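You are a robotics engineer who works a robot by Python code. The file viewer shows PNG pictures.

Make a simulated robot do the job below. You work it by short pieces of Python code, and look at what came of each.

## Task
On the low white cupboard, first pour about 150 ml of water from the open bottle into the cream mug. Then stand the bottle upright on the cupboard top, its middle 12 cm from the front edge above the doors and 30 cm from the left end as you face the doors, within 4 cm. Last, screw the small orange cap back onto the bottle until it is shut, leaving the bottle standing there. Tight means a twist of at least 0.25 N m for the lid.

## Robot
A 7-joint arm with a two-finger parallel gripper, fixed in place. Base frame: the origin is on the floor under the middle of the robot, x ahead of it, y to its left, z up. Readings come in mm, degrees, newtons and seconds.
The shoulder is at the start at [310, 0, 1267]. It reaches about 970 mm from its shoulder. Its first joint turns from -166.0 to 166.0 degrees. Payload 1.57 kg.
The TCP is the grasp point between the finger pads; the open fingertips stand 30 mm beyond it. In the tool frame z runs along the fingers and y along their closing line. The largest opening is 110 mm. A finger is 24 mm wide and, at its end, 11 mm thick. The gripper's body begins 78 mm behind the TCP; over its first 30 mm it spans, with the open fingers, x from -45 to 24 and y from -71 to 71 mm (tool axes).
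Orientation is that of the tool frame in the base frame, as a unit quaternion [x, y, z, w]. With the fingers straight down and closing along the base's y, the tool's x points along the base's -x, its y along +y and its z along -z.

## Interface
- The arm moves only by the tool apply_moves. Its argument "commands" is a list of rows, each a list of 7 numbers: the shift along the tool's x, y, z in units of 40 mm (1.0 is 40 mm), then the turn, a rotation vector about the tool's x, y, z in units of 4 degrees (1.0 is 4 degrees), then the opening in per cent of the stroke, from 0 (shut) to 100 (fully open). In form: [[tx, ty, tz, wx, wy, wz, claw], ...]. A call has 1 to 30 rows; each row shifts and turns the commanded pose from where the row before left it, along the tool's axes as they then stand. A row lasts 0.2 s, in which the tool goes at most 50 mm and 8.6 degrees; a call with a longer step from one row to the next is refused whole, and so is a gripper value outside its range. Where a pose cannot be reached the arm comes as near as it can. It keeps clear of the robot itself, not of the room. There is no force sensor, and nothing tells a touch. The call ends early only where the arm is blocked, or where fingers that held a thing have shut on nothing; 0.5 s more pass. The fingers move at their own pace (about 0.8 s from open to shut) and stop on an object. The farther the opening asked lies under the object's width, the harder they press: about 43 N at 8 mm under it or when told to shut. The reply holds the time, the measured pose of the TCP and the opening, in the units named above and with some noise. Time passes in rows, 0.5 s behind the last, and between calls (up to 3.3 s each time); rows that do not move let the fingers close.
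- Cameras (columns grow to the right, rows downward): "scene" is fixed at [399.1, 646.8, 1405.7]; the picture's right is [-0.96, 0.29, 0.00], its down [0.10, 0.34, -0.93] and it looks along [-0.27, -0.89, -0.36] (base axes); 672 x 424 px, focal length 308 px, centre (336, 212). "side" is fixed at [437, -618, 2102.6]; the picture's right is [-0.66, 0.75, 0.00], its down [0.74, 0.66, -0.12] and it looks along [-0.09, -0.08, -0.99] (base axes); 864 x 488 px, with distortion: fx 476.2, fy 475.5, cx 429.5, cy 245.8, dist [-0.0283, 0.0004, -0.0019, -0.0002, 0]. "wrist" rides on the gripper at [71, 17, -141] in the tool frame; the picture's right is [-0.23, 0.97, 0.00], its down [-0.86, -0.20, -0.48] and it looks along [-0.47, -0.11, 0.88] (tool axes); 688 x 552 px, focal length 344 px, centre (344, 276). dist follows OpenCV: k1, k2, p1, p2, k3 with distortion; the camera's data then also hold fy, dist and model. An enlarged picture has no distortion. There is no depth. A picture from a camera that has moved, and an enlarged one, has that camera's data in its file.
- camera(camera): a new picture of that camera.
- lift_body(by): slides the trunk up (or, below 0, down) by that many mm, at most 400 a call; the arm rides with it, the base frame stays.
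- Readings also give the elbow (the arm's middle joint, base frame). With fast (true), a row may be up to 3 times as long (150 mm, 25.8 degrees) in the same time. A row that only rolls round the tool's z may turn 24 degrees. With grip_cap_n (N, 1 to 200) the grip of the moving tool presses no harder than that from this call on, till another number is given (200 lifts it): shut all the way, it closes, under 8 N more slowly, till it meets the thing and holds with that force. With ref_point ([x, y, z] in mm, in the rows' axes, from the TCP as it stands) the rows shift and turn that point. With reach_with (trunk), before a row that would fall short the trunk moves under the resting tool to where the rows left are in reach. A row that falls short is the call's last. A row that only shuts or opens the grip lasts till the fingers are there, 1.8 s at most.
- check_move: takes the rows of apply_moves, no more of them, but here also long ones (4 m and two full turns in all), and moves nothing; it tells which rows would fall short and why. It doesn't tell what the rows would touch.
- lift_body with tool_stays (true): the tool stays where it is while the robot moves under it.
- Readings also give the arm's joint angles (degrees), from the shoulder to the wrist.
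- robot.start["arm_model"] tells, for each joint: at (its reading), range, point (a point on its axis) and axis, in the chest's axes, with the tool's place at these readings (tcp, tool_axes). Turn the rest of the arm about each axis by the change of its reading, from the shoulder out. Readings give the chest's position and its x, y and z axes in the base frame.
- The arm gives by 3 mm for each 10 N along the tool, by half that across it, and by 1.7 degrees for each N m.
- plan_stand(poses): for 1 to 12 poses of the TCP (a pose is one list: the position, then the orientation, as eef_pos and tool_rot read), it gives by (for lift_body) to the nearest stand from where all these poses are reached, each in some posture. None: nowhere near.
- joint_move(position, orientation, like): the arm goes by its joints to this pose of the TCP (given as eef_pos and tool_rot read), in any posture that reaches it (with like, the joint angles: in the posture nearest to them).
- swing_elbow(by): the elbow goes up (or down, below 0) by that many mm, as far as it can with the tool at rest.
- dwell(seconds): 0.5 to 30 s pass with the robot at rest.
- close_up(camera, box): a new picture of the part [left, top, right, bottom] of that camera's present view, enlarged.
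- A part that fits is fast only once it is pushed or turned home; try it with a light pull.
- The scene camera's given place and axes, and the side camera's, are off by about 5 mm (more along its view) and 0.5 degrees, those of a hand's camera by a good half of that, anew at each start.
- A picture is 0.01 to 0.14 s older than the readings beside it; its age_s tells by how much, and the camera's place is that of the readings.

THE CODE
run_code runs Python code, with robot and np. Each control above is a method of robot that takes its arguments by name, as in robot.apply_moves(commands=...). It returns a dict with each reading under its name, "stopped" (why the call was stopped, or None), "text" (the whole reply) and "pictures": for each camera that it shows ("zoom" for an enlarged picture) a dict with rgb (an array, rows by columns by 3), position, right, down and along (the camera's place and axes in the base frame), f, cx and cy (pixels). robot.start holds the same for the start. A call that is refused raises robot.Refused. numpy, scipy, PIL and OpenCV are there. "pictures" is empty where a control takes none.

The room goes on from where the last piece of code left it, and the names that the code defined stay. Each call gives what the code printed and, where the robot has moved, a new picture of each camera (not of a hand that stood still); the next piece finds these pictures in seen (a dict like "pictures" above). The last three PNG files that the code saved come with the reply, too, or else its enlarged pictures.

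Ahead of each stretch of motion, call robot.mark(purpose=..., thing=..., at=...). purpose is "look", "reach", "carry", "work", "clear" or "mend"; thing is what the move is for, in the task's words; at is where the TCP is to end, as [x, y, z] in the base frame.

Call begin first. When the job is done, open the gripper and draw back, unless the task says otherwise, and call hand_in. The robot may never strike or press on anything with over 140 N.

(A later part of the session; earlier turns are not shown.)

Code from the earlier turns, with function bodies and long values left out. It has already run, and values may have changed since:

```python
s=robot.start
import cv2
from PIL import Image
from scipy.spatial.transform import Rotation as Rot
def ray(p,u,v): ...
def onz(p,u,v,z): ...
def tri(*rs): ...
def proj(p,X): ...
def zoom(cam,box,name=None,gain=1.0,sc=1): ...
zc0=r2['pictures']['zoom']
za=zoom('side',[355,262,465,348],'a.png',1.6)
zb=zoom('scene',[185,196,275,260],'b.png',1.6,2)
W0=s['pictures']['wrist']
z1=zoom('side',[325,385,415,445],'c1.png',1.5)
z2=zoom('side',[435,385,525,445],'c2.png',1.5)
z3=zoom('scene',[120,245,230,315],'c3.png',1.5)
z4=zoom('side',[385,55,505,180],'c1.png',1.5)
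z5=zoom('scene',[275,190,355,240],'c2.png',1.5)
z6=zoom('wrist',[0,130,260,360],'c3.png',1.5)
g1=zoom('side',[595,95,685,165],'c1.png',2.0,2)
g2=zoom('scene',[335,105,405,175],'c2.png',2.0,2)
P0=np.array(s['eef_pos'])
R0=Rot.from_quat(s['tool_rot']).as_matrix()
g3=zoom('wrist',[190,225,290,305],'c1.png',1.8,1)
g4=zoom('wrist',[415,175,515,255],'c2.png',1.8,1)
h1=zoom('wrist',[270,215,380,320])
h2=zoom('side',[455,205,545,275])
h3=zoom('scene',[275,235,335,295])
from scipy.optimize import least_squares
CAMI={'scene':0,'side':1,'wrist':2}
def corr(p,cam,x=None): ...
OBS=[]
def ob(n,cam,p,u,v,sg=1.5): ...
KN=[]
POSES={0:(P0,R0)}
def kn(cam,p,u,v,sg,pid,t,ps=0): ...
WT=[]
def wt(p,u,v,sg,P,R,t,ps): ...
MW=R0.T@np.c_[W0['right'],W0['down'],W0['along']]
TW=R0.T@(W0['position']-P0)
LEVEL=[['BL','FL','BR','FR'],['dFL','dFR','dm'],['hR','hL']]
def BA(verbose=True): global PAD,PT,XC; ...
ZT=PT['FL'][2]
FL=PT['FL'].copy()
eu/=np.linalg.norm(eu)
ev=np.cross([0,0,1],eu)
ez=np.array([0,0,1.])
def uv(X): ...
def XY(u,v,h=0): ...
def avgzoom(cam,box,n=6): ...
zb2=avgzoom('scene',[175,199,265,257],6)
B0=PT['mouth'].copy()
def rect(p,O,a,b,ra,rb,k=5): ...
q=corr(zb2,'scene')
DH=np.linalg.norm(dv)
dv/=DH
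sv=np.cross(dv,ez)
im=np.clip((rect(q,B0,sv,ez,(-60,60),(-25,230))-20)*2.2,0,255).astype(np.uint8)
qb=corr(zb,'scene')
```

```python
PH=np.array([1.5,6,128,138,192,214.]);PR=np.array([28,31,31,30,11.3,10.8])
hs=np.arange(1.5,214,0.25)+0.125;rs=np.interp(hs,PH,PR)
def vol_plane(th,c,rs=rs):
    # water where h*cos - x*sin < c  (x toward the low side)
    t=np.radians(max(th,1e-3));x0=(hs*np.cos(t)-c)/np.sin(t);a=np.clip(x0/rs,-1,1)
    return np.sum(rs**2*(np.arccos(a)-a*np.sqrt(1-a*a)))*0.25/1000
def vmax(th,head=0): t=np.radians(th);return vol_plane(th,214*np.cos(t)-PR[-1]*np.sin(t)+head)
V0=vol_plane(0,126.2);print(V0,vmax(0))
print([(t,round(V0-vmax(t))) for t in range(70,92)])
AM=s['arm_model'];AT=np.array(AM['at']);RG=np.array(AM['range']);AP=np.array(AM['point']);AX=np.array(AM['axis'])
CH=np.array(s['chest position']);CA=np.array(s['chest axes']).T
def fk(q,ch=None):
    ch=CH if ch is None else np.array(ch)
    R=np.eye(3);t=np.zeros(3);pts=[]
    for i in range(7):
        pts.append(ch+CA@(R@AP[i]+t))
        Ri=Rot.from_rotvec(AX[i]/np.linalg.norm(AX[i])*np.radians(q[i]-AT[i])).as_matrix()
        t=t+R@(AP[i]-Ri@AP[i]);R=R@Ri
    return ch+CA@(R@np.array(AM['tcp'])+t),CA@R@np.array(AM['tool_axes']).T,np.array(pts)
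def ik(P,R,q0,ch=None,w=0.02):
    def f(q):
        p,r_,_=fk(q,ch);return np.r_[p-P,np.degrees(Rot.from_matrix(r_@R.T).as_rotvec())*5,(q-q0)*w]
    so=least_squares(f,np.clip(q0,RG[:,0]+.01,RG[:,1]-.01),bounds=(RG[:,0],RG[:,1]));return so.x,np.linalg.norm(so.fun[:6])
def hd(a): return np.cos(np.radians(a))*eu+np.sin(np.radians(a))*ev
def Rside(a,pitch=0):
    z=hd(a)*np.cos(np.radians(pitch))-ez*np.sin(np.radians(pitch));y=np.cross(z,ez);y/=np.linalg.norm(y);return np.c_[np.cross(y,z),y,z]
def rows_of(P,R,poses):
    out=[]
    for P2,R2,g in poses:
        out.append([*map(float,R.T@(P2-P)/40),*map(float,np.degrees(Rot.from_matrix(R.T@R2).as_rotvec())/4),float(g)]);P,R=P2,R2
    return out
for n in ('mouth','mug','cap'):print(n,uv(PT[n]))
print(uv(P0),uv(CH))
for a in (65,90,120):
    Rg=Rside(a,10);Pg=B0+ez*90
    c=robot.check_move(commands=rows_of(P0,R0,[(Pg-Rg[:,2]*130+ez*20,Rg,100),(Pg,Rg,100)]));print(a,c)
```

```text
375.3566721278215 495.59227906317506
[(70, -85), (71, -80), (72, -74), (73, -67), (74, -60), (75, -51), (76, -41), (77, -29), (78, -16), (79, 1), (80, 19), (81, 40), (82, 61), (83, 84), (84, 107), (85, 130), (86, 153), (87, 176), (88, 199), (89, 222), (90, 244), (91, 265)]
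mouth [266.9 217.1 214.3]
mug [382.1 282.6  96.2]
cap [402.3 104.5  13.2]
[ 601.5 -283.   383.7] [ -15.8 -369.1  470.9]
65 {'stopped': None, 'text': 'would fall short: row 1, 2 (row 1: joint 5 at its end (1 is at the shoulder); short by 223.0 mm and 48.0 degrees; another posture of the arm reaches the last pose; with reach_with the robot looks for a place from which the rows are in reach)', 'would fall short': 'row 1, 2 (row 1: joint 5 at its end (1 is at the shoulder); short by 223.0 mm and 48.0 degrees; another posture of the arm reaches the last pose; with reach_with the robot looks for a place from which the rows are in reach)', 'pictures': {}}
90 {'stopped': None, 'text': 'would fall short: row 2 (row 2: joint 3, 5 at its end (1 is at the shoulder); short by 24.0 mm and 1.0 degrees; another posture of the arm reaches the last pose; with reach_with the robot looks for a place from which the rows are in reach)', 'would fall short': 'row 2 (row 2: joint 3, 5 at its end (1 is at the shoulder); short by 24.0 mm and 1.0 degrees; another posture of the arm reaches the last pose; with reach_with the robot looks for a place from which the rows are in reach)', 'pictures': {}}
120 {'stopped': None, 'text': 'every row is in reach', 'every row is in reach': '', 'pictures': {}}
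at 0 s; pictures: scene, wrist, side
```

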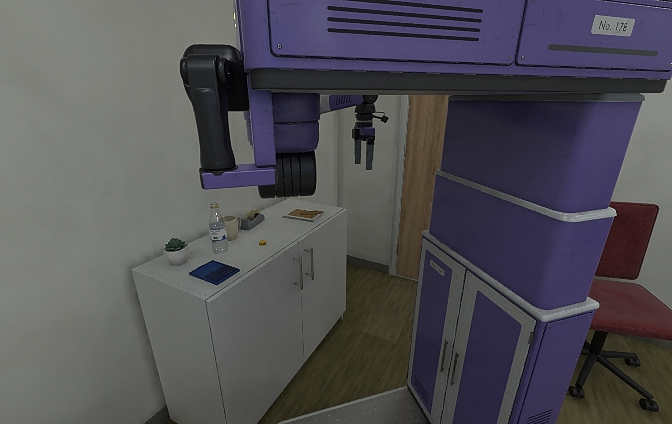

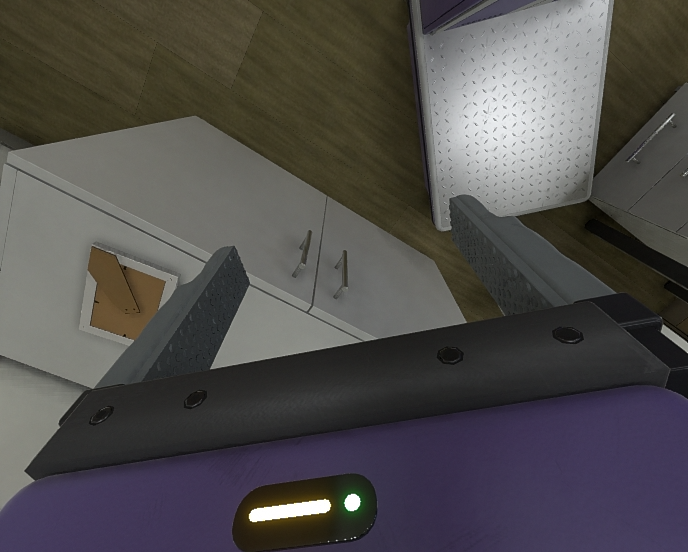

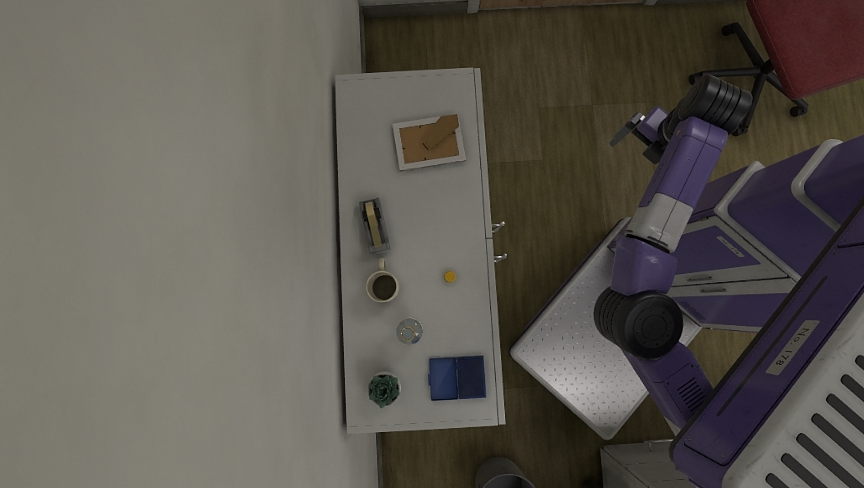

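```python
rng=np.random.default_rng(0)
def sols(P,R,n=25,ch=None):
    out=[]
    for i in range(n):
        q,e=ik(P,R,AT if i==0 else rng.uniform(RG[:,0],RG[:,1]),ch)
        if e<1: out.append(q)
    return out
for a in (90,120):
    Rg=Rside(a,0);Pg=B0+ez*90
    print('a',a)
    for q in sorted(sols(Pg,Rg),key=lambda q:np.abs(q-AT).sum()):
        print(q,uv(fk(q)[2][3]),round(np.abs(q-AT).sum()))
```

```text
a 90
[ 50.   13.2  43.1  83.9  77.8 -47.9  94.8] [  19.  -258.7  106.4] 421
[ 65.6  11.   23.   83.9  81.4 -43.6  95.9] [  34.9 -274.7  103.8] 425
[ 68.6  10.8  19.3  83.9  82.  -43.   96.1] [  37.5 -277.2  103.5] 426
[  28.3   33.    90.    83.9 -121.3   70.1  -95.4] [ -40.1 -159.8  151.7] 500
[ 121.7   72.1 -133.3   83.9  101.7   47.3  158.2] [ 322.7 -261.2  329.8] 510
[-39.2 -33.5  89.4  83.9 155.4 -10.1  57.8] [ 196.3 -353.   153.2] 519
[-39.3 -34.7  88.   83.9 164.   -9.7  50.5] [ 202.1 -353.4  157.1] 520
[-39.3 -34.7  88.   83.9 164.   -9.7  50.5] [ 202.1 -353.3  157.1] 520
[  46.2   14.    48.2   83.9 -103.3   49.3  -85.6] [  14.1 -253.4  107.6] 527
[  44.8   69.4  129.7   84.  -164.    97.  -129.5] [ 10.9 -21.1 314.7] 537
[ 79.2  10.3   6.4  83.9 -96.1  40.7 -83.5] [  46.2 -285.   103. ] 538
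[-52.  -15.7 124.2  84.   97.4 -27.6  96.2] [ 102.6 -323.5  110.1] 547
[-54.  -15.  127.2  84.   96.2 -28.6  96.5] [  98. -321.  109.] 551
[ 138.3   45.8 -104.    83.9   54.7   14.4  171.4] [ 252.  -348.2  198.8] 572
[-68.1 -11.9 146.4  83.9  90.7 -33.6  97. ] [  76.1 -307.5  104.8] 581
[ -39.2  -32.9   90.1   83.9  -28.1   10.4 -119.2] [ 193.7 -352.8  151.5] 624
[-47.4 -18.  116.5  83.9 -78.5  24.7 -84.9] [ 116.  -330.2  114. ] 646
[ 133.4   56.5 -115.    83.9  -99.3  -26.2  -22.5] [ 291.6 -326.7  247.7] 646
[ 134.3   54.9 -113.3   83.9 -102.   -24.3  -21.7] [ 286.5 -330.9  240.1] 647
a 120
[  75.1   76.6  147.    55.9  137.3  101.5 -145.3] [183.6 -65.3 352.5] 342
[  66.7   69.1  126.9   55.9  162.   107.7 -134.3] [140.1 -57.3 314.3] 357
[  66.4   68.8  126.1   55.9  163.   107.9 -133.8] [138.6 -57.4 312.5] 358
[  59.9   47.7   83.6   55.9   34.7 -104.    71.4] [  92.9 -104.2  217.8] 406
[  60.6   44.8   77.2   55.9   41.1 -102.    74. ] [  92.6 -115.2  206.7] 409
[ 88.   29.3   7.7  55.9  87.2 -79.4  84.9] [ 136.8 -212.7  157.4] 425
[ 95.3  29.3  -5.9  55.9  94.2 -75.4  84.8] [ 149.7 -226.6  157.2] 436
[  64.9   66.6  121.5   55.9  -11.  -108.5   49.2] [130.1 -58.9 302. ] 445
[  75.1   76.6  147.    55.9  -42.7 -101.4   34.8] [183.7 -65.5 352.3] 460
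[110.7  32.3 -36.3  55.9 111.6 -66.2  82.6] [ 183.5 -254.5  165.6] 485
[121.6  40.4 -66.3  55.9 135.6 -56.5  75.3] [ 227.1 -275.7  191. ] 524
[115.9  34.9 -48.5  55.9 -59.9  62.3 -99.5] [ 199.8 -264.5  173.1] 527
[-56.  -45.9 100.2  55.9 150.7 -52.6  69. ] [ 249.9 -279.9  211.1] 603
[ -59.4  -39.   117.6   55.9  -48.2   57.7 -103.2] [ 220.8 -273.9  186.3] 629
[ -59.7  -38.7  118.7   55.9  -49.2   58.1 -102.9] [ 219.1 -273.2  185. ] 631
[-68.2 -32.8 141.1  55.9 113.3 -65.4  82.3] [ 186.8 -256.7  166.9] 631
[-70.8 -31.7 147.   55.9 -70.6  67.2 -96.9] [ 179.2 -251.8  163.8] 669
[ 117.2   69.5 -127.7   55.9 -139.1  -55.5   35.5] [ 306.6 -234.5  316. ] 673
[-104.9  -31.8 -147.    55.9   73.6  -87.1   83.6] [ 115.5 -183.1  163.9] 838
[-104.9  -31.7 -147.    55.9 -106.4   87.1  -96.4] [ 115.4 -183.2  163.8] 889
[-104.9  -31.7 -147.    55.9 -106.4   87.1  -96.4] [ 115.4 -183.2  163.8] 889
[-104.9  -31.7 -147.    55.9 -106.4   87.1  -96.4] [ 115.4 -183.2  163.8] 889
at 0 s; pictures: none, as the robot has not moved
```

```python
Rg=Rside(120,0);Pg=B0+ez*90
Ppre=Pg-Rg[:,2]*120+ez*35
for q0 in ([75,33,35,60,70,-90,82],[88,29,8,56,-93,79,-95],[60,47,83,56,35,-104,71],[75,76,147,56,137,101,-145]):
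    q,e=ik(Ppre,Rg,np.array(q0,float));print(q,round(e,2))
    for t in np.linspace(0,1,7):
        p,R,pts=fk(AT+(q-AT)*t);print('   ',uv(p),'wrist',uv(pts[5]),'elbow',uv(pts[3]),'z',np.round([R[:,2]@eu,R[:,2]@ev,R[2,2]],2))
    Rp=Rg@Rot.from_euler('z',88,degrees=True).as_matrix()
    q2,e=ik(Pg+ez*35,Rp,q+[0,0,0,0,0,0,88]);print('  pour',q2,e)
mug0=avgzoom('side',[342,257,422,317],10)
im=mug0['rgb'];c=proj(corr(mug0,'side'),PT['mug'])[0];print(c,mug0['f'])
crop=im[int(c[1])-120:int(c[1])+120,int(c[0])-120:int(c[0])+120]
Image.fromarray(cv2.resize(np.clip(255*(crop/160)**0.7,0,255).astype(np.uint8),None,fx=4,fy=4,interpolation=cv2.INTER_CUBIC)).save('a.png')
```

```text
[  82.1   29.2   38.    67.6   72.8 -101.7   91.4] 0.0
    [ 600.2 -284.   384.7] wrist [ 600.3 -283.8  627.7] elbow [ 289.8 -158.9  564.7] z [-0. -0. -1.]
    [ 710.6 -356.5  368.7] wrist [ 606.8 -242.9  556.8] elbow [ 289.6 -139.7  488.2] z [ 0.4 -0.5 -0.8]
    [ 795.1 -337.7  423.4] wrist [ 602.5 -201.3  481.1] elbow [ 276.8 -130.7  410.8] z [ 0.8 -0.6 -0.2]
    [ 817.2 -200.4  463.1] wrist [ 585.9 -161.8  399.5] elbow [ 252.6 -133.2  335.6] z [ 0.9 -0.2  0.3]
    [739.1  -8.  416.1] wrist [ 555.5 -128.2  311.7] elbow [ 218.7 -147.9  265.7] z [0.8 0.5 0.4]
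    [557.5 125.1 280.8] wrist [ 509.9 -105.1  219.2] elbow [ 177.  -175.2  204. ] z [0.2 0.9 0.2]
    [326.9 113.2 125. ] wrist [448.4 -97.2 125. ] elbow [ 130.  -214.5  153.2] z [-0.5  0.9  0. ]
  pour [ 60.   40.2  65.5  63.4  52.8 -99.8 172. ] 0.023820526457644035
[ 98.4  25.8  10.1  67.7 -94.2  92.7 -86.9] 0.0
    [ 600.2 -284.   384.7] wrist [ 600.3 -283.8  627.7] elbow [ 289.8 -158.9  564.7] z [-0. -0. -1.]
    [ 541.3 -427.1  407.4] wrist [ 608.  -267.   577.6] elbow [ 299.8 -153.8  487.4] z [-0.3 -0.7 -0.7]
    [ 494.8 -450.6  518.9] wrist [ 609.2 -236.2  518.2] elbow [ 296.5 -157.6  408.8] z [-0.5 -0.9  0. ]
    [ 477.9 -330.6  604.4] wrist [ 600.2 -196.4  443. ] elbow [ 279.4 -170.2  331.9] z [-0.5 -0.6  0.7]
    [ 468.1 -128.8  566.4] wrist [ 574.9 -154.7  349.6] elbow [ 248.5 -191.3  259.8] z [-0.4  0.1  0.9]
    [425.   48.  385.2] wrist [ 526.3 -119.2  240.9] elbow [ 204.2 -220.2  196.2] z [-0.4  0.7  0.6]
    [326.9 113.2 125. ] wrist [448.3 -97.3 125.1] elbow [ 147.7 -256.   144.4] z [-0.5  0.9  0. ]
  pour [ 87.6  28.3   7.8  63.5 -94.   79.5  -0.4] 0.0015205665495188938
[  68.4   40.4   71.5   67.6   49.2 -115.    83.6] 0.01
    [ 600.2 -284.   384.7] wrist [ 600.3 -283.8  627.7] elbow [ 289.8 -158.9  564.7] z [-0. -0. -1.]
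    [ 705.5 -329.6  348.7] wrist [ 604.3 -223.   542.2] elbow [ 280.3 -128.5  496.9] z [ 0.4 -0.4 -0.8]
    [ 789.1 -293.4  378.8] wrist [ 593.3 -171.   454.6] elbow [ 259.7 -107.6  428.3] z [ 0.8 -0.5 -0.3]
    [ 808.4 -154.5  403.4] wrist [ 569.3 -130.6  367. ] elbow [230.4 -98.3 361. ] z [ 1.  -0.1  0.1]
    [724.6  25.6 361.3] wrist [ 535.1 -104.   281.5] elbow [ 195.  -101.8  297.3] z [0.8 0.5 0.3]
    [542.5 140.3 249.6] wrist [493.7 -92.6 200.2] elbow [ 156.5 -118.8  239.2] z [0.2 1.  0.2]
    [326.9 113.2 125. ] wrist [448.4 -97.2 125. ] elbow [ 117.9 -148.9  188.7] z [-0.5  0.9  0. ]
  pour [  58.4   42.7   71.5   63.4   47.8 -102.1  170. ] 0.0014023863169770286
[  82.    81.   141.9   67.7  130.7  115.  -149.2] 0.0
    [ 600.2 -284.   384.7] wrist [ 600.3 -283.8  627.7] elbow [ 289.8 -158.9  564.7] z [-0. -0. -1.]
    [ 576.8 -194.9  303.9] wrist [ 610.2 -249.   538.4] elbow [ 286.5 -143.5  534.1] z [-0.1  0.2 -1. ]
    [ 535.8 -111.2  239.2] wrist [ 605.3 -213.7  448.3] elbow [ 280.1 -129.   503. ] z [-0.3  0.4 -0.9]
    [484.2 -36.7 191.2] wrist [ 585.6 -179.5  359.7] elbow [ 270.5 -115.8  472.1] z [-0.4  0.6 -0.7]
    [428.7  26.1 158.4] wrist [ 551.9 -147.9  275. ] elbow [ 258.1 -104.1  441.5] z [-0.5  0.7 -0.5]
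    [374.9  76.1 137.7] wrist [ 505.6 -120.2  196.2] elbow [243.1 -94.3 411.6] z [-0.5  0.8 -0.2]
    [326.9 113.2 125. ] wrist [448.4 -97.2 125.1] elbow [225.9 -86.5 382.7] z [-0.5  0.9  0. ]
  pour [ 73.5  82.1 147.   63.5 135.9 103.8 -57.9] 0.0014161513260664757
[430.8 238.2] 3841.9
at 0 s; pictures: a.png
```

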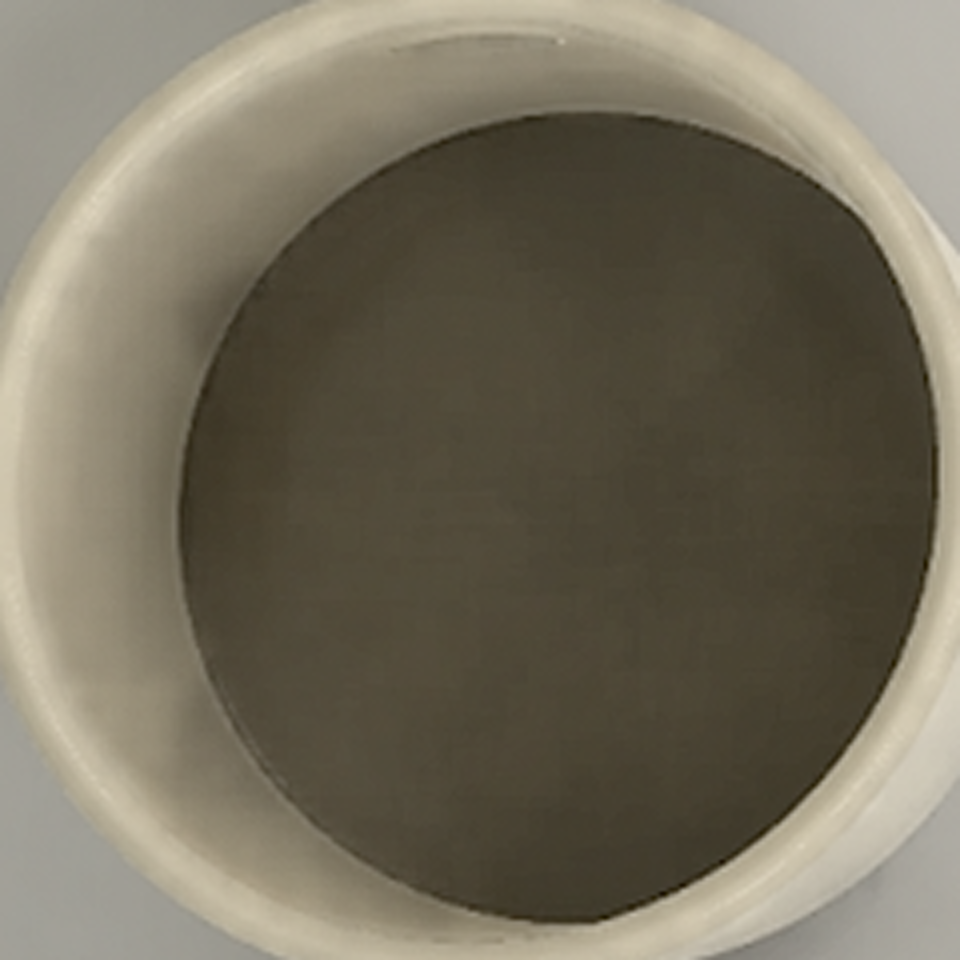

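```python
def ikm(P,R,q0,ch=None):
    def f(q):
        p,r_,_=fk(q,ch);m=np.minimum(q-RG[:,0],RG[:,1]-q)
        return np.r_[p-P,np.degrees(Rot.from_matrix(r_@R.T).as_rotvec())*5,0.5*np.exp(-m/10)]
    so=least_squares(f,np.array(q0,float));q=so.x;return q,round(np.minimum(q-RG[:,0],RG[:,1]-q).min(),1)
q4=[75,76,140,56,137,101,-145]
for dz in (-150,-75,0,60):
  for a,p in ((105,0),(115,0),(120,0),(110,10),(128,10)):
    Rg=Rside(a,p);ch=CH+ez*dz
    print(dz,a,p,ikm(Pg,Rg,q4,ch),ikm(Pg-Rg[:,2]*70,Rg,q4,ch)[1],ikm(Pg+ez*35,Rg@Rot.from_euler('z',88,degrees=True).as_matrix(),q4[:6]+[-57],ch)[1])
pz=zoom('side',[345,300,505,420],'a.png',1.5)
q=corr(z1,'side')
print(uv(onz(q,680,20,ZT+70)),uv(onz(q,416,30,ZT+70)))
print(uv(tri(ray(q,530,45),ray(corr(zc0,'scene'),76,256))[0]))
```

```text
-150 105 0 (array([  59.4,   97.5,  139. ,   94.5,  152.2,  107.6, -142.5]), np.float64(7.4)) 1.7 7.6
-150 115 0 (array([  64.3,   96.2,  139.1,   85.6,  142. ,  110. , -142. ]), np.float64(5.0)) 1.6 5.2
-150 120 0 (array([  66.9,   95.6,  139.8,   80.4,  136.9,  110.7, -141.6]), np.float64(4.3)) 1.3 4.4
-150 110 10 (array([  57.9,   99.6,  133.2,   93.9,  142.6,  103.3, -139.2]), np.float64(11.7)) 7.8 11.9
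-150 128 10 (array([  67.5,   97.5,  136.4,   75.4,  125. ,  107. , -139.1]), np.float64(8.0)) 5.5 8.0
-75 105 0 (array([  61.4,   87.9,  141.2,   85.4,  156.3,  106.3, -144.3]), np.float64(5.8)) 1.2 6.8
-75 115 0 (array([  65.2,   85.5,  138.6,   76.1,  148.5,  109. , -142. ]), np.float64(6.0)) 1.6 5.2
-75 120 0 (array([  67.7,   84.5,  138.3,   70.5,  143.9,  109.7, -141.1]), np.float64(5.3)) 1.8 4.6
-75 110 10 (array([  59.3,   89.8,  134.8,   86.2,  148.3,  102.6, -140.5]), np.float64(12.2)) 6.9 11.8
-75 128 10 (array([  68.5,   87. ,  134.9,   66.7,  131.9,  106.1, -139.2]), np.float64(8.9)) 6.1 8.3
0 105 0 (array([  64.4,   78.1,  143.3,   73.1,  158.9,  102.6, -146.1]), np.float64(3.7)) 3.3 4.6
0 115 0 (array([  68. ,   74.8,  138.4,   62.6,  153. ,  104.8, -142. ]), np.float64(8.6)) 3.6 7.7
0 120 0 (array([  70.4,   73. ,  136.4,   55.9,  150.1,  105.4, -139.9]), np.float64(9.6)) 4.1 7.0
0 110 10 (array([  62. ,   80.4,  136.7,   75.5,  152.3,   99.4, -141.9]), np.float64(10.3)) 7.7 11.2
0 128 10 (array([  70.7,   75.2,  131.2,   53.3,  140.2,  102.9, -137. ]), np.float64(12.1)) 8.1 10.1
60 105 0 (array([  68. ,   69.5,  144.2,   59.7,  160.1,   97.6, -147.2]), np.float64(2.8)) 4.0 3.2
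60 115 0 (array([  72.8,   65.5,  138.4,   46.5,  154.3,   98.1, -141.9]), np.float64(8.6)) 8.5 8.5
60 120 0 (array([  76.8,   62.8,  135.4,   36.5,  151.4,   97. , -138.6]), np.float64(11.6)) 10.1 10.9
60 110 10 (array([  65.3,   72.6,  138.1,   64. ,  154.2,   94.8, -143. ]), np.float64(8.9)) 10.0 9.6
60 128 10 (array([  76.8,   65.1,  128.4,   34.9,  144. ,   95.4, -134.2]), np.float64(18.6)) 12.5 14.4
[124.4 248.1  70. ] [125.9 332.2  70. ]
[124.1 293.1  98.9]
at 0 s; pictures: a.png
```

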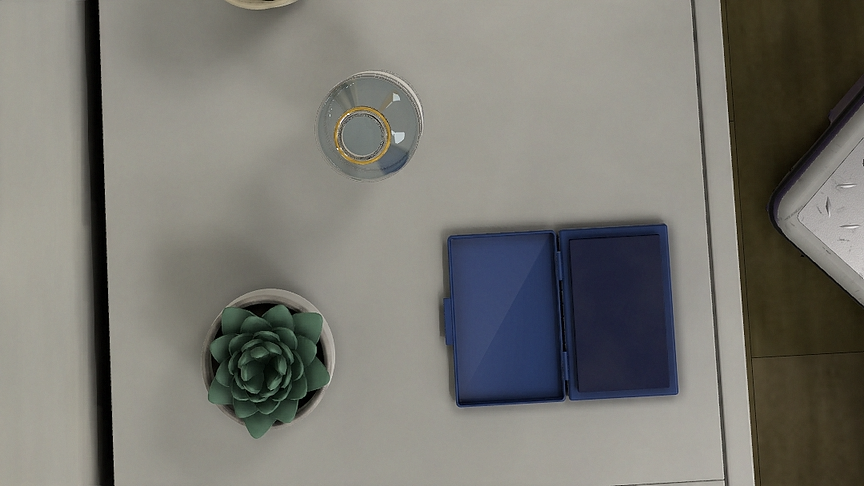

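```python
def RV(ax,deg): return Rot.from_rotvec(np.array(ax)/np.linalg.norm(ax)*np.radians(deg)).as_matrix()
def Rdown(a): x=hd(a);z=-ez;return np.c_[x,np.cross(z,x),z]
def slerp(Ra,Rb,t): return Ra@Rot.from_rotvec(Rot.from_matrix(Ra.T@Rb).as_rotvec()*t).as_matrix()
Rg=Rside(118,15);Pg=B0+ez*90;Ppre=Pg-Rg[:,2]*110
dP=hd(28);nP=np.cross(ez,dP)
seq=[(Ppre,Rg,85),(Pg,Rg,85)]
for th in (30,60,75,90,45): seq.append((Pg+ez*30-dP*5,RV(nP,th)@Rg,85))
Pt=XY(297,110,90)
seq+=[(Pt+ez*20,Rg,85),(Pt,Rg,85),(Pt-Rg[:,2]*75,Rg,85),(XY(415,70,100),slerp(Rg,Rdown(0),.6),60),(XY(402,104,80),Rdown(0),50),(XY(402,104,33),Rdown(0),50),(XY(402,104,270),Rdown(0),50),(XY(350,107,275),Rdown(100),50),(XY(297,110,265),Rdown(195),50),(XY(297,110,235),Rdown(195),50),(XY(297,110,235),Rdown(50),50),(XY(297,110,235),Rdown(-120),50)]
print(robot.check_move(commands=rows_of(P0,R0,seq))['text'])
q=np.array(q4,float)
for P,R,g in seq:
    q,m=ikm(P,R,q);print(uv(P),q,m,uv(fk(q)[2][3]))
```

```text
would fall short: row 16, 17 (row 16: the arm would meet the robot's body; short by 2.0 mm and 3.0 degrees; another posture of the arm reaches the last pose; with reach_with the robot looks for a place from which the rows are in reach)
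[316.7 123.3 118.5] [  73.9   86.8  136.5   79.7  129.   106.7 -149.4] 8.3 [189.3 -50.1 423. ]
[266.9 217.1  90. ] [  63.1   79.8  131.6   70.3  145.2   99.5 -138.9] 15.4 [125.  -25.7 379.2]
[262.4 214.8 120. ] [  66.5   82.2  132.5   66.2  137.   103.6 -108.6] 11.4 [146.1 -31.3 394.6]
[262.4 214.8 120. ] [ 71.8  78.4 133.9  54.4 135.4 106.2 -77. ] 8.8 [173.4 -53.  369.2]
[262.4 214.8 120. ] [ 74.1  75.9 134.4  48.4 136.8 107.4 -60.9] 7.6 [183.7 -65.3 352.7]
[262.4 214.8 120. ] [ 76.1  73.2 134.6  43.  139.4 108.2 -44.9] 6.8 [190.7 -77.4 335.6]
[262.4 214.8 120. ] [ 69.2  80.6 133.2  60.4 135.5 104.9 -92.9] 10.1 [160.6 -41.5 383.5]
[297. 110. 110.] [  72.7   87.   137.9   84.2  128.4  107.8 -153.4] 7.2 [182.3 -45.6 423.4]
[297. 110.  90.] [  72.8   83.9  137.5   81.4  130.6  107.6 -152.8] 7.4 [181.5 -48.8 403.3]
[331.   46.  109.4] [  82.2   88.   139.9   84.3  118.6  109.6 -159.2] 5.4 [232.4 -81.4 429.3]
[415.  70. 100.] [ 54.7  86.2 112.8  96.8 132.1  76.2 -70.3] 31.9 [ 81.7  -1.4 431.9]
[402. 104.  80.] [ 56.1  81.7 102.1  64.6  92.4  75.6  13.2] 39.4 [ 91.9  -7.5 408.9]
[402. 104.  33.] [ 57.6  76.6 101.5  60.   96.2  73.5  15.2] 41.5 [ 99.9 -17.3 376. ]
[402. 104. 270.] [53.8 97.5 94.8 70.1 81.3 88.1 11.7] 26.5 [ 78.2  -1.3 518.6]
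[350. 107. 275.] [ 45.5  97.9  93.1  79.3  81.7  88.4 -89.4] 26.1 [ 24.1   8.1 521.9]
[297. 110. 265.] [  48.3  123.2  130.2   87.2   48.1   59.1 -171. ] 0.8 [ 31.3 -39.4 660.1]
[297. 110. 235.] [  50.9  122.3  135.4   87.5   46.7   54.7 -170.2] 1.7 [ 44.2 -37.2 652.5]
[297. 110. 235.] [ 37.6  94.9  94.8  87.5  84.8  85.5 -39.7] 29.1 [-28.4  12.2 501.4]
[297. 110. 235.] [ 37.6  94.9  94.7  87.5  84.9  85.5 130.3] 29.1 [-28.5  12.2 501.3]
at 0 s; pictures: scene, wrist, side
```

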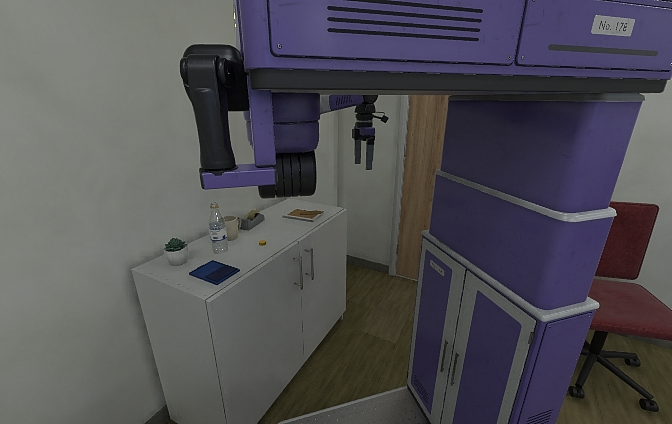

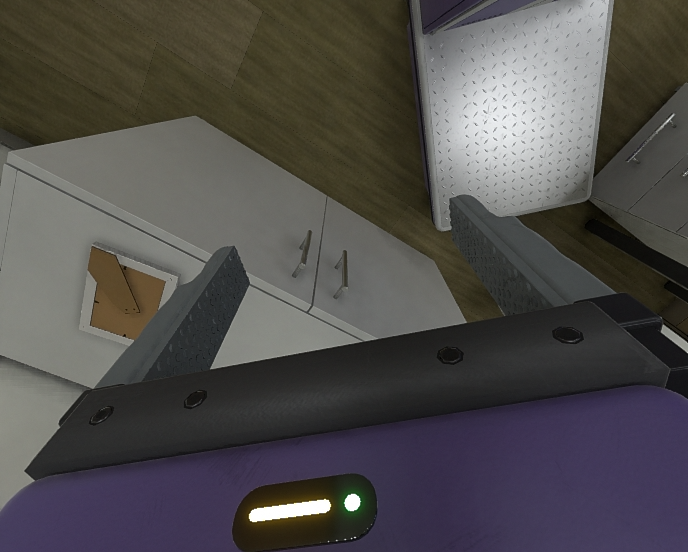

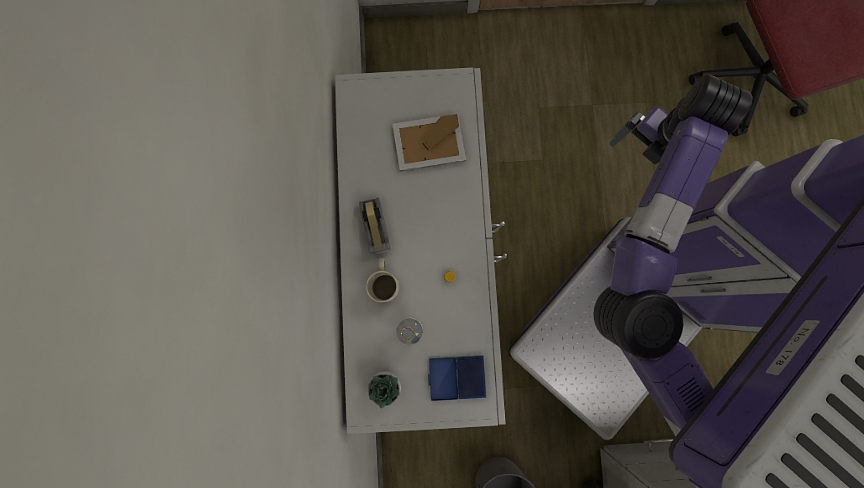

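```python
def pose(r): return np.array(r['eef_pos']),Rot.from_quat(r['tool_rot']).as_matrix()
def ease(n,k=3):
    v=np.minimum(np.minimum(np.arange(1,n+1),np.arange(n,0,-1))/(k+1),1);return np.cumsum(v)/v.sum()
CMD=[P0.copy(),R0.copy()];LAST=s
def report(r):
    P,R=pose(r);print('t',r['time_s'],'stop',r['stopped'],'uv',uv(P),'err',uv(P)-uv(CMD[0]),'rot err',np.round(np.degrees(Rot.from_matrix(CMD[1].T@R).as_rotvec()),2).tolist(),'open',r['opening'],'q',r['joint angles'],'chest z',r['chest position'][2])
def go(poses,**kw):
    global LAST
    r=robot.apply_moves(commands=rows_of(CMD[0],CMD[1],poses),**kw)
    CMD[0],CMD[1]=poses[-1][0].copy(),poses[-1][1].copy();LAST=r;report(r)
    if r['stopped']: print(r['text'])
    return r
def chk(poses): return robot.check_move(commands=rows_of(CMD[0],CMD[1],poses))['text']
def line(P,R,g,n,k=2): return [(CMD[0]+(P-CMD[0])*t,slerp(CMD[1],R,t),g) for t in ease(n,k)]
Ppre=Pg-Rg[:,2]*115
ctrl=Pg-Rg[:,2]*260+ez*15
path=[((1-t)**2*P0+2*t*(1-t)*ctrl+t*t*Ppre,slerp(R0,Rg,t),100) for t in ease(23,2)]
rw=np.array(rows_of(P0,R0,path));print(np.linalg.norm(rw[:,:3],axis=1).max()*40,np.linalg.norm(rw[:,3:6],axis=1).max()*4)
t=chk(path+[(Pg,Rg,100)]+seq[2:10][::2]);print(t)
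if t.startswith('every'):
    robot.mark(purpose='reach',thing='open bottle',at=Pg.tolist())
    r=go(path);print(r['text'])
```

```text
37.36095004572742 7.927441278262358
every row is in reach
t 5.7 stop None uv [319.7 119.7 122. ] err [0.6 0.7 2.2] rot err [-0.25, 0.02, 0.17] open 110.4 q [70.2, 83.4, 129.4, 80.7, 136.8, 111.8, -145.2] chest z 1265.9
time_s: 5.7
eef_pos: [417.7, -583.5, 917.5]
tool_rot: [0.784, -0.12, 0.602, 0.091]
opening: 110.4
joint angles: [70.2, 83.4, 129.4, 80.7, 136.8, 111.8, -145.2]
elbow: [410.6, -364.1, 1198.9]
joints allow a turn about the tool's z of: [320.0, -30.0]
trunk travel left (down, up): [-442.0, 168.0]
chest position: [310.1, -0.7, 1265.9]
chest axes: [[1.0, 0.0, -0.0003], [0.0, 1.0, 0.001], [0.0003, -0.001, 1.0]]
at 6 s; pictures: scene, wrist, side
```

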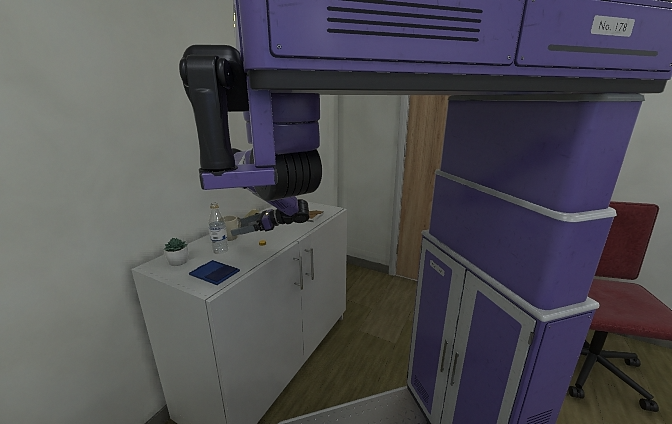

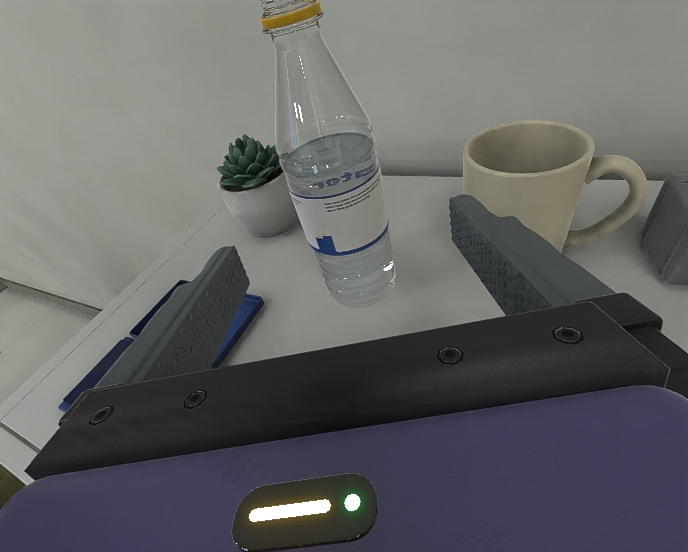

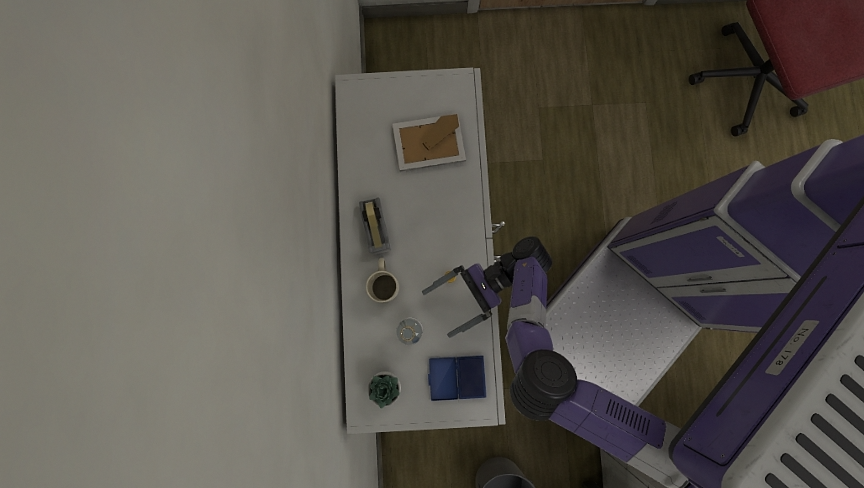

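```python
c=robot.camera(camera='wrist');print(c['text'],list(c))
ws=[robot.camera(camera='wrist')['pictures']['wrist'] for _ in range(6)]
for w in ws: print(w['position'],w['along']*1000)
P1,R1=pose(LAST)
k1=avgzoom('side',[370,270,490,345],3);k2=avgzoom('scene',[200,200,290,256],3)
def save(p,name,gain=1.6,sc=1,marks=None):
    im=np.clip(p['rgb']*float(gain),0,255).astype(np.uint8)
    if sc!=1: im=cv2.resize(im,None,fx=sc,fy=sc,interpolation=cv2.INTER_CUBIC)
    im=np.ascontiguousarray(im)
    if marks is not None:
        for u,v in marks:
            if abs(u)<1e4 and abs(v)<1e4: cv2.circle(im,(int(round((u*sc-.5)*16)),int(round((v*sc-.5)*16))),16,(255,0,0),-1,cv2.LINE_AA,4)
    Image.fromarray(im).save(name)
tips=np.array([P1+R1@[x,y,30] for x in (12,-12) for y in (-56.6,56.6)])
def circ(Cc,r_,n=36,a=None,b=None):
    a=eu if a is None else a;b=ev if b is None else b
    t=np.linspace(0,2*np.pi,n,endpoint=False);return Cc+r_*(np.cos(t)[:,None]*a+np.sin(t)[:,None]*b)
print(proj(corr(k1,'side'),tips)*2,proj(corr(k2,'scene'),tips)*2)
save(k1,'a.png',1.8,2,proj(corr(k1,'side'),tips));save(k2,'b.png',1.8,2,proj(corr(k2,'scene'),tips))
W1=dict(ws[0]);W1['rgb']=np.mean([w['rgb'] for w in ws],0)
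for k in ('position','right','down','along'): W1[k]=np.mean([w[k] for w in ws],0)
save(W1,'c.png',1.5,2,proj(corr(W1,'wrist'),np.r_[circ(PT['mug'],38),circ(B0+ez*126.2,31),circ(B0+ez*202,16),circ(B0,28),[PT['FL'],PT['dFL']]]))
```

```text
taken ['stopped', 'text', 'taken', 'pictures']
[ 301.8 -564.8 1022.5] [ 727.2 -110.8 -677.4]
[ 301.8 -564.8 1022.5] [ 727.2 -110.8 -677.4]
[ 301.8 -564.8 1022.5] [ 727.2 -110.8 -677.4]
[ 301.8 -564.8 1022.5] [ 727.2 -110.8 -677.4]
[ 301.8 -564.8 1022.5] [ 727.2 -110.8 -677.4]
[ 301.8 -564.8 1022.5] [ 727.2 -110.8 -677.4]
[[1101.7  833.3]
 [ 795.8  317.8]
 [1125.   809.4]
 [ 824.7  304.2]] [[474.2 445.7]
 [601.5 288.8]
 [507.4 525.8]
 [631.4 363.4]]
at 6 s; pictures: a.png, b.png, c.png
```

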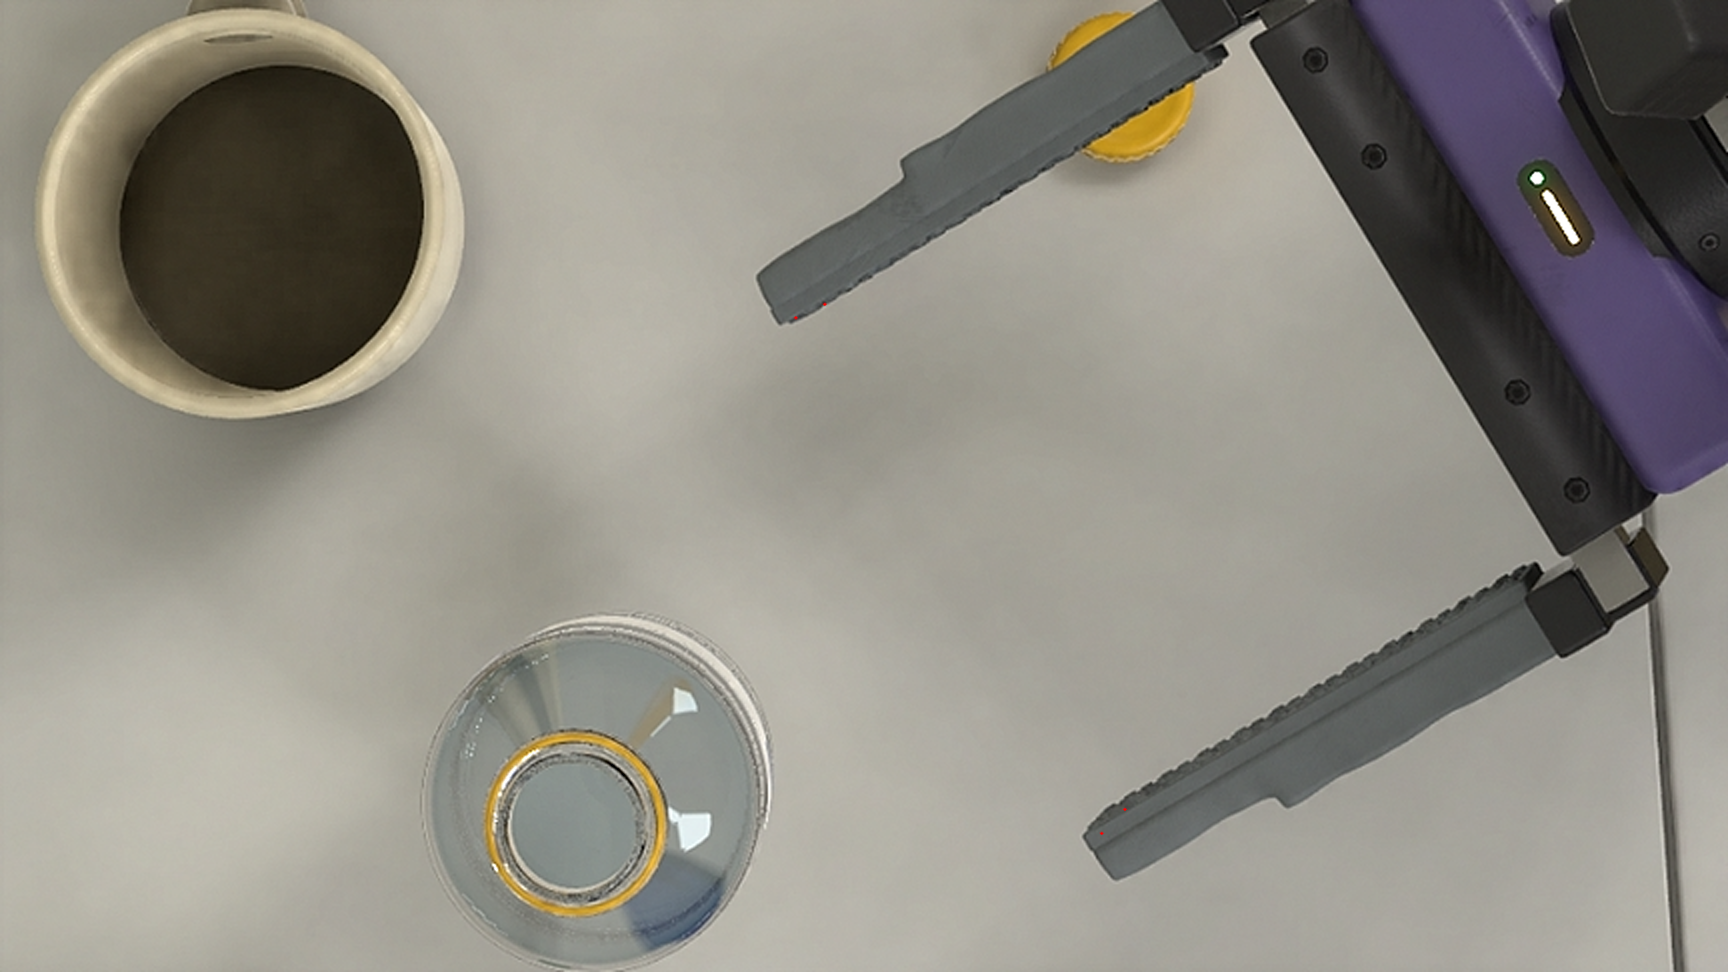

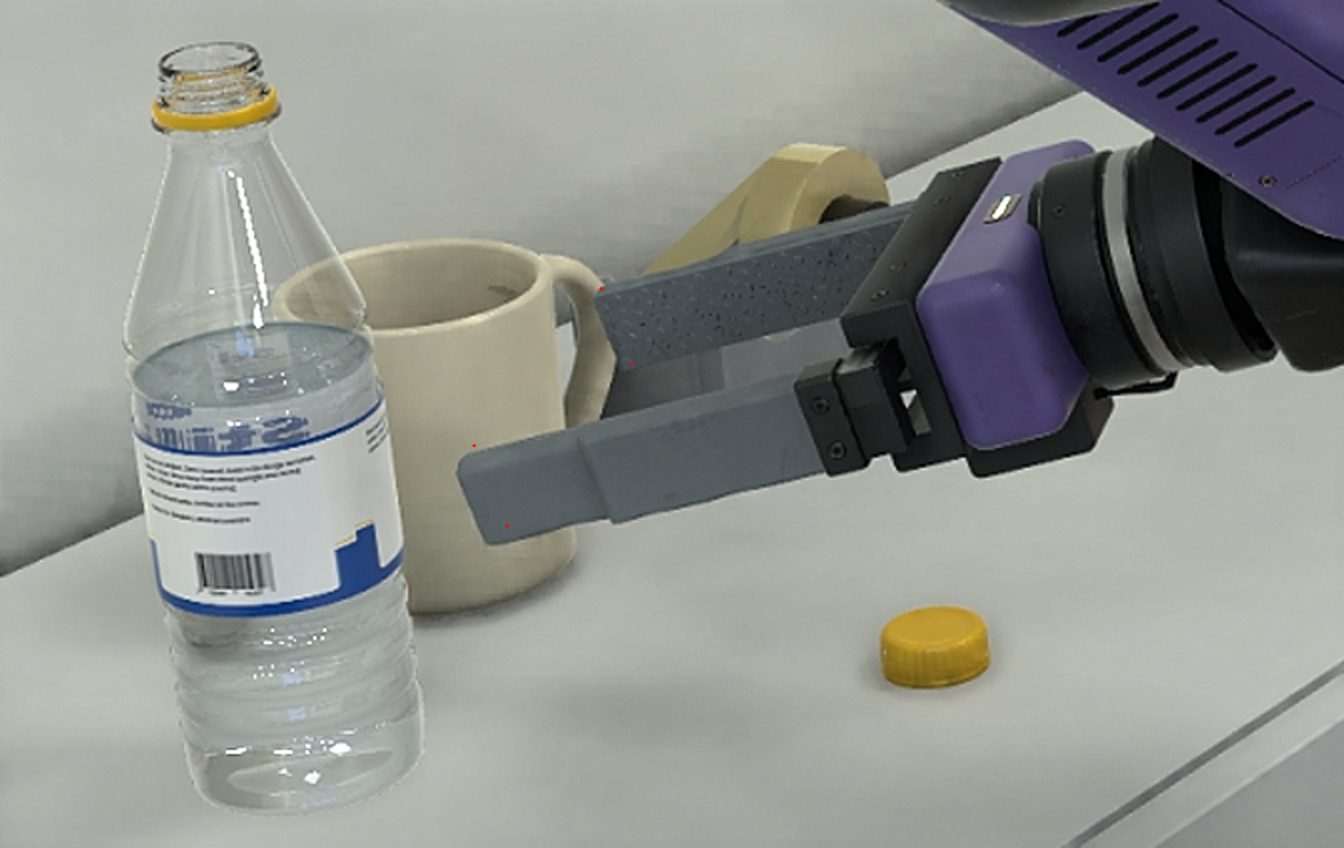

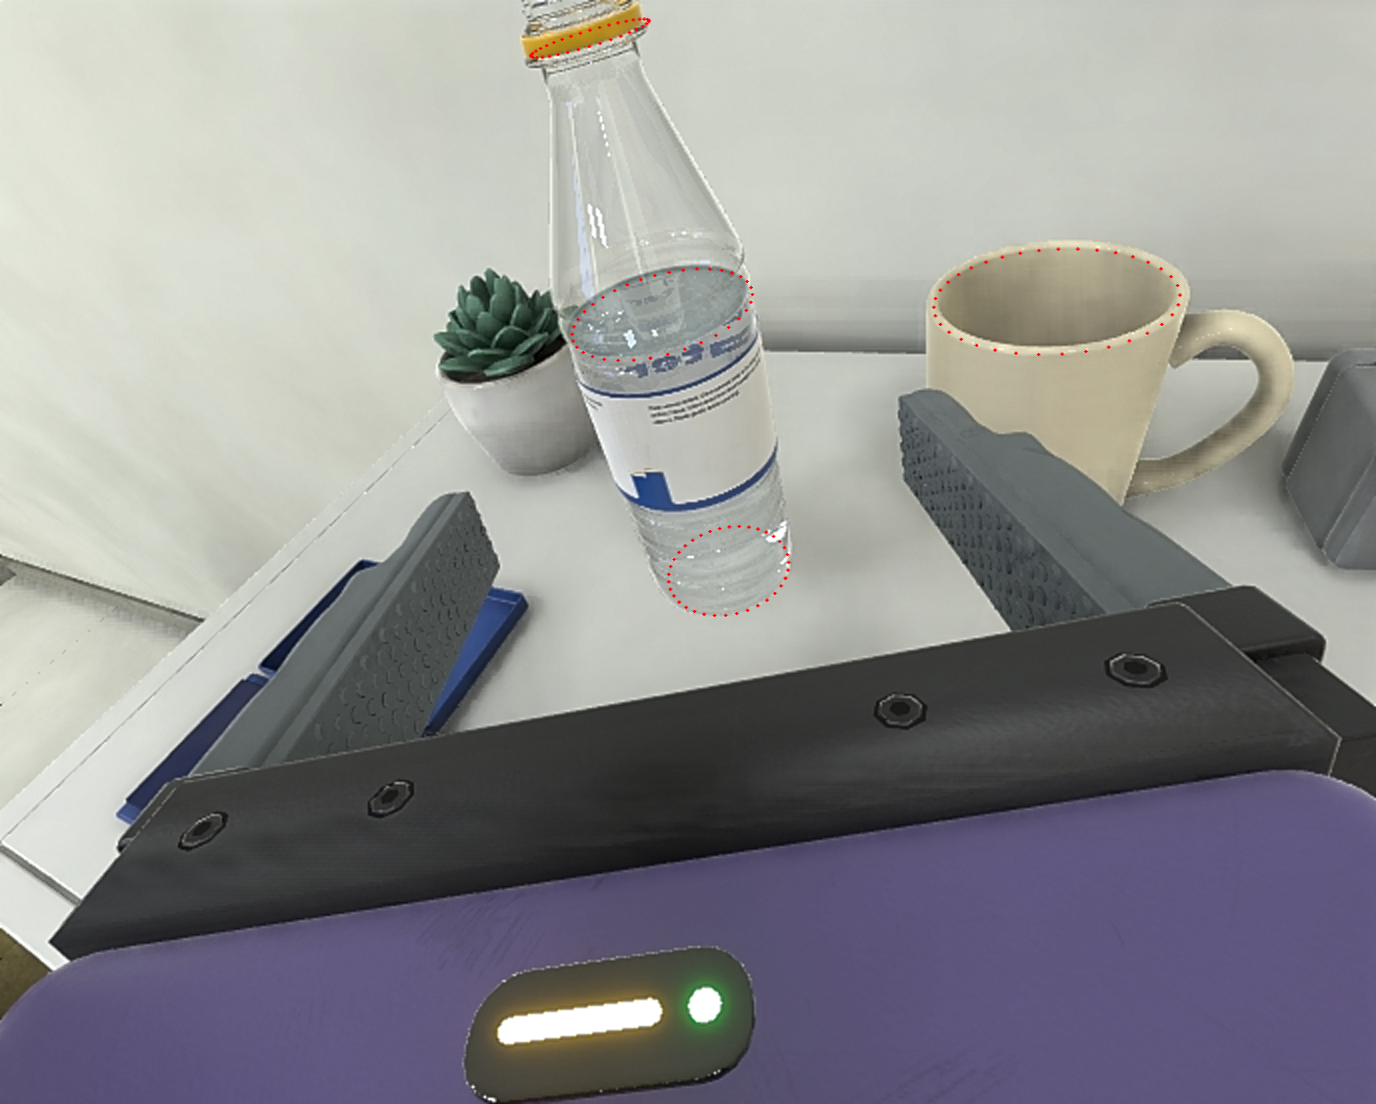

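```python
print(R1.T@(W1['position']-P1),TW,(R1.T@np.c_[W1['right'],W1['down'],W1['along']]).T*1000)
print('fk',fk(LAST['joint angles'],LAST['chest position'])[0],P1)
POSES[1]=(P1,R1)
kn('side',k1,781/2,324/2,1.5,1,[12,55,30],1);kn('side',k1,1083/2,834/2,1.5,1,[12,-55,30],-1)
kn('scene',k2,594/2,298/2,1.5,1,[12,55,30],1);kn('scene',k2,623/2,371/2,1.5,1,[-12,55,30],1);kn('scene',k2,472/2,504/2,2,1,[0,-66,30],0)
w2=avgzoom('wrist',[235,0,355,96],2);w3=avgzoom('wrist',[255,100,405,220],3)
save(w2,'a.png',1.4,1);save(w3,'b.png',1.4,2)
# mug rim centre in wrist picture: fit a circle on the plane
q=corr(W1,'wrist')
def fitc(X):
    A=np.c_[2*X[:,:2],np.ones(len(X))];c=np.linalg.lstsq(A,(X[:,:2]**2).sum(1),rcond=None)[0];return np.r_[c[:2],X[0,2]],np.sqrt(c[2]+c[0]**2+c[1]**2)
cc,rr=fitc(np.array([onz(q,u/2,v/2,PT['mug'][2]) for u,v in [(932,305),(1184,292),(1066,246),(1045,351),(975,262),(1140,257),(1140,333),(965,338)]]));print(cc,rr,PT['mug'])
ob('mug','wrist',W1,*proj(q,cc)[0],0.7)
```

```text
[  71.4   16.5 -139.4] [  71.8   16.6 -142. ] [[-225.6  974.2    1.8]
 [-855.2 -197.1 -479.4]
 [-466.6 -109.6  877.6]]
fk [ 418.9 -582.6  918.9] [ 417.7 -583.5  917.5]
[ 490.6 -744.2  891.8] 38.51726866550233 [ 488.6 -742.8  891.8]
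at 6 s; pictures: a.png, b.png
```

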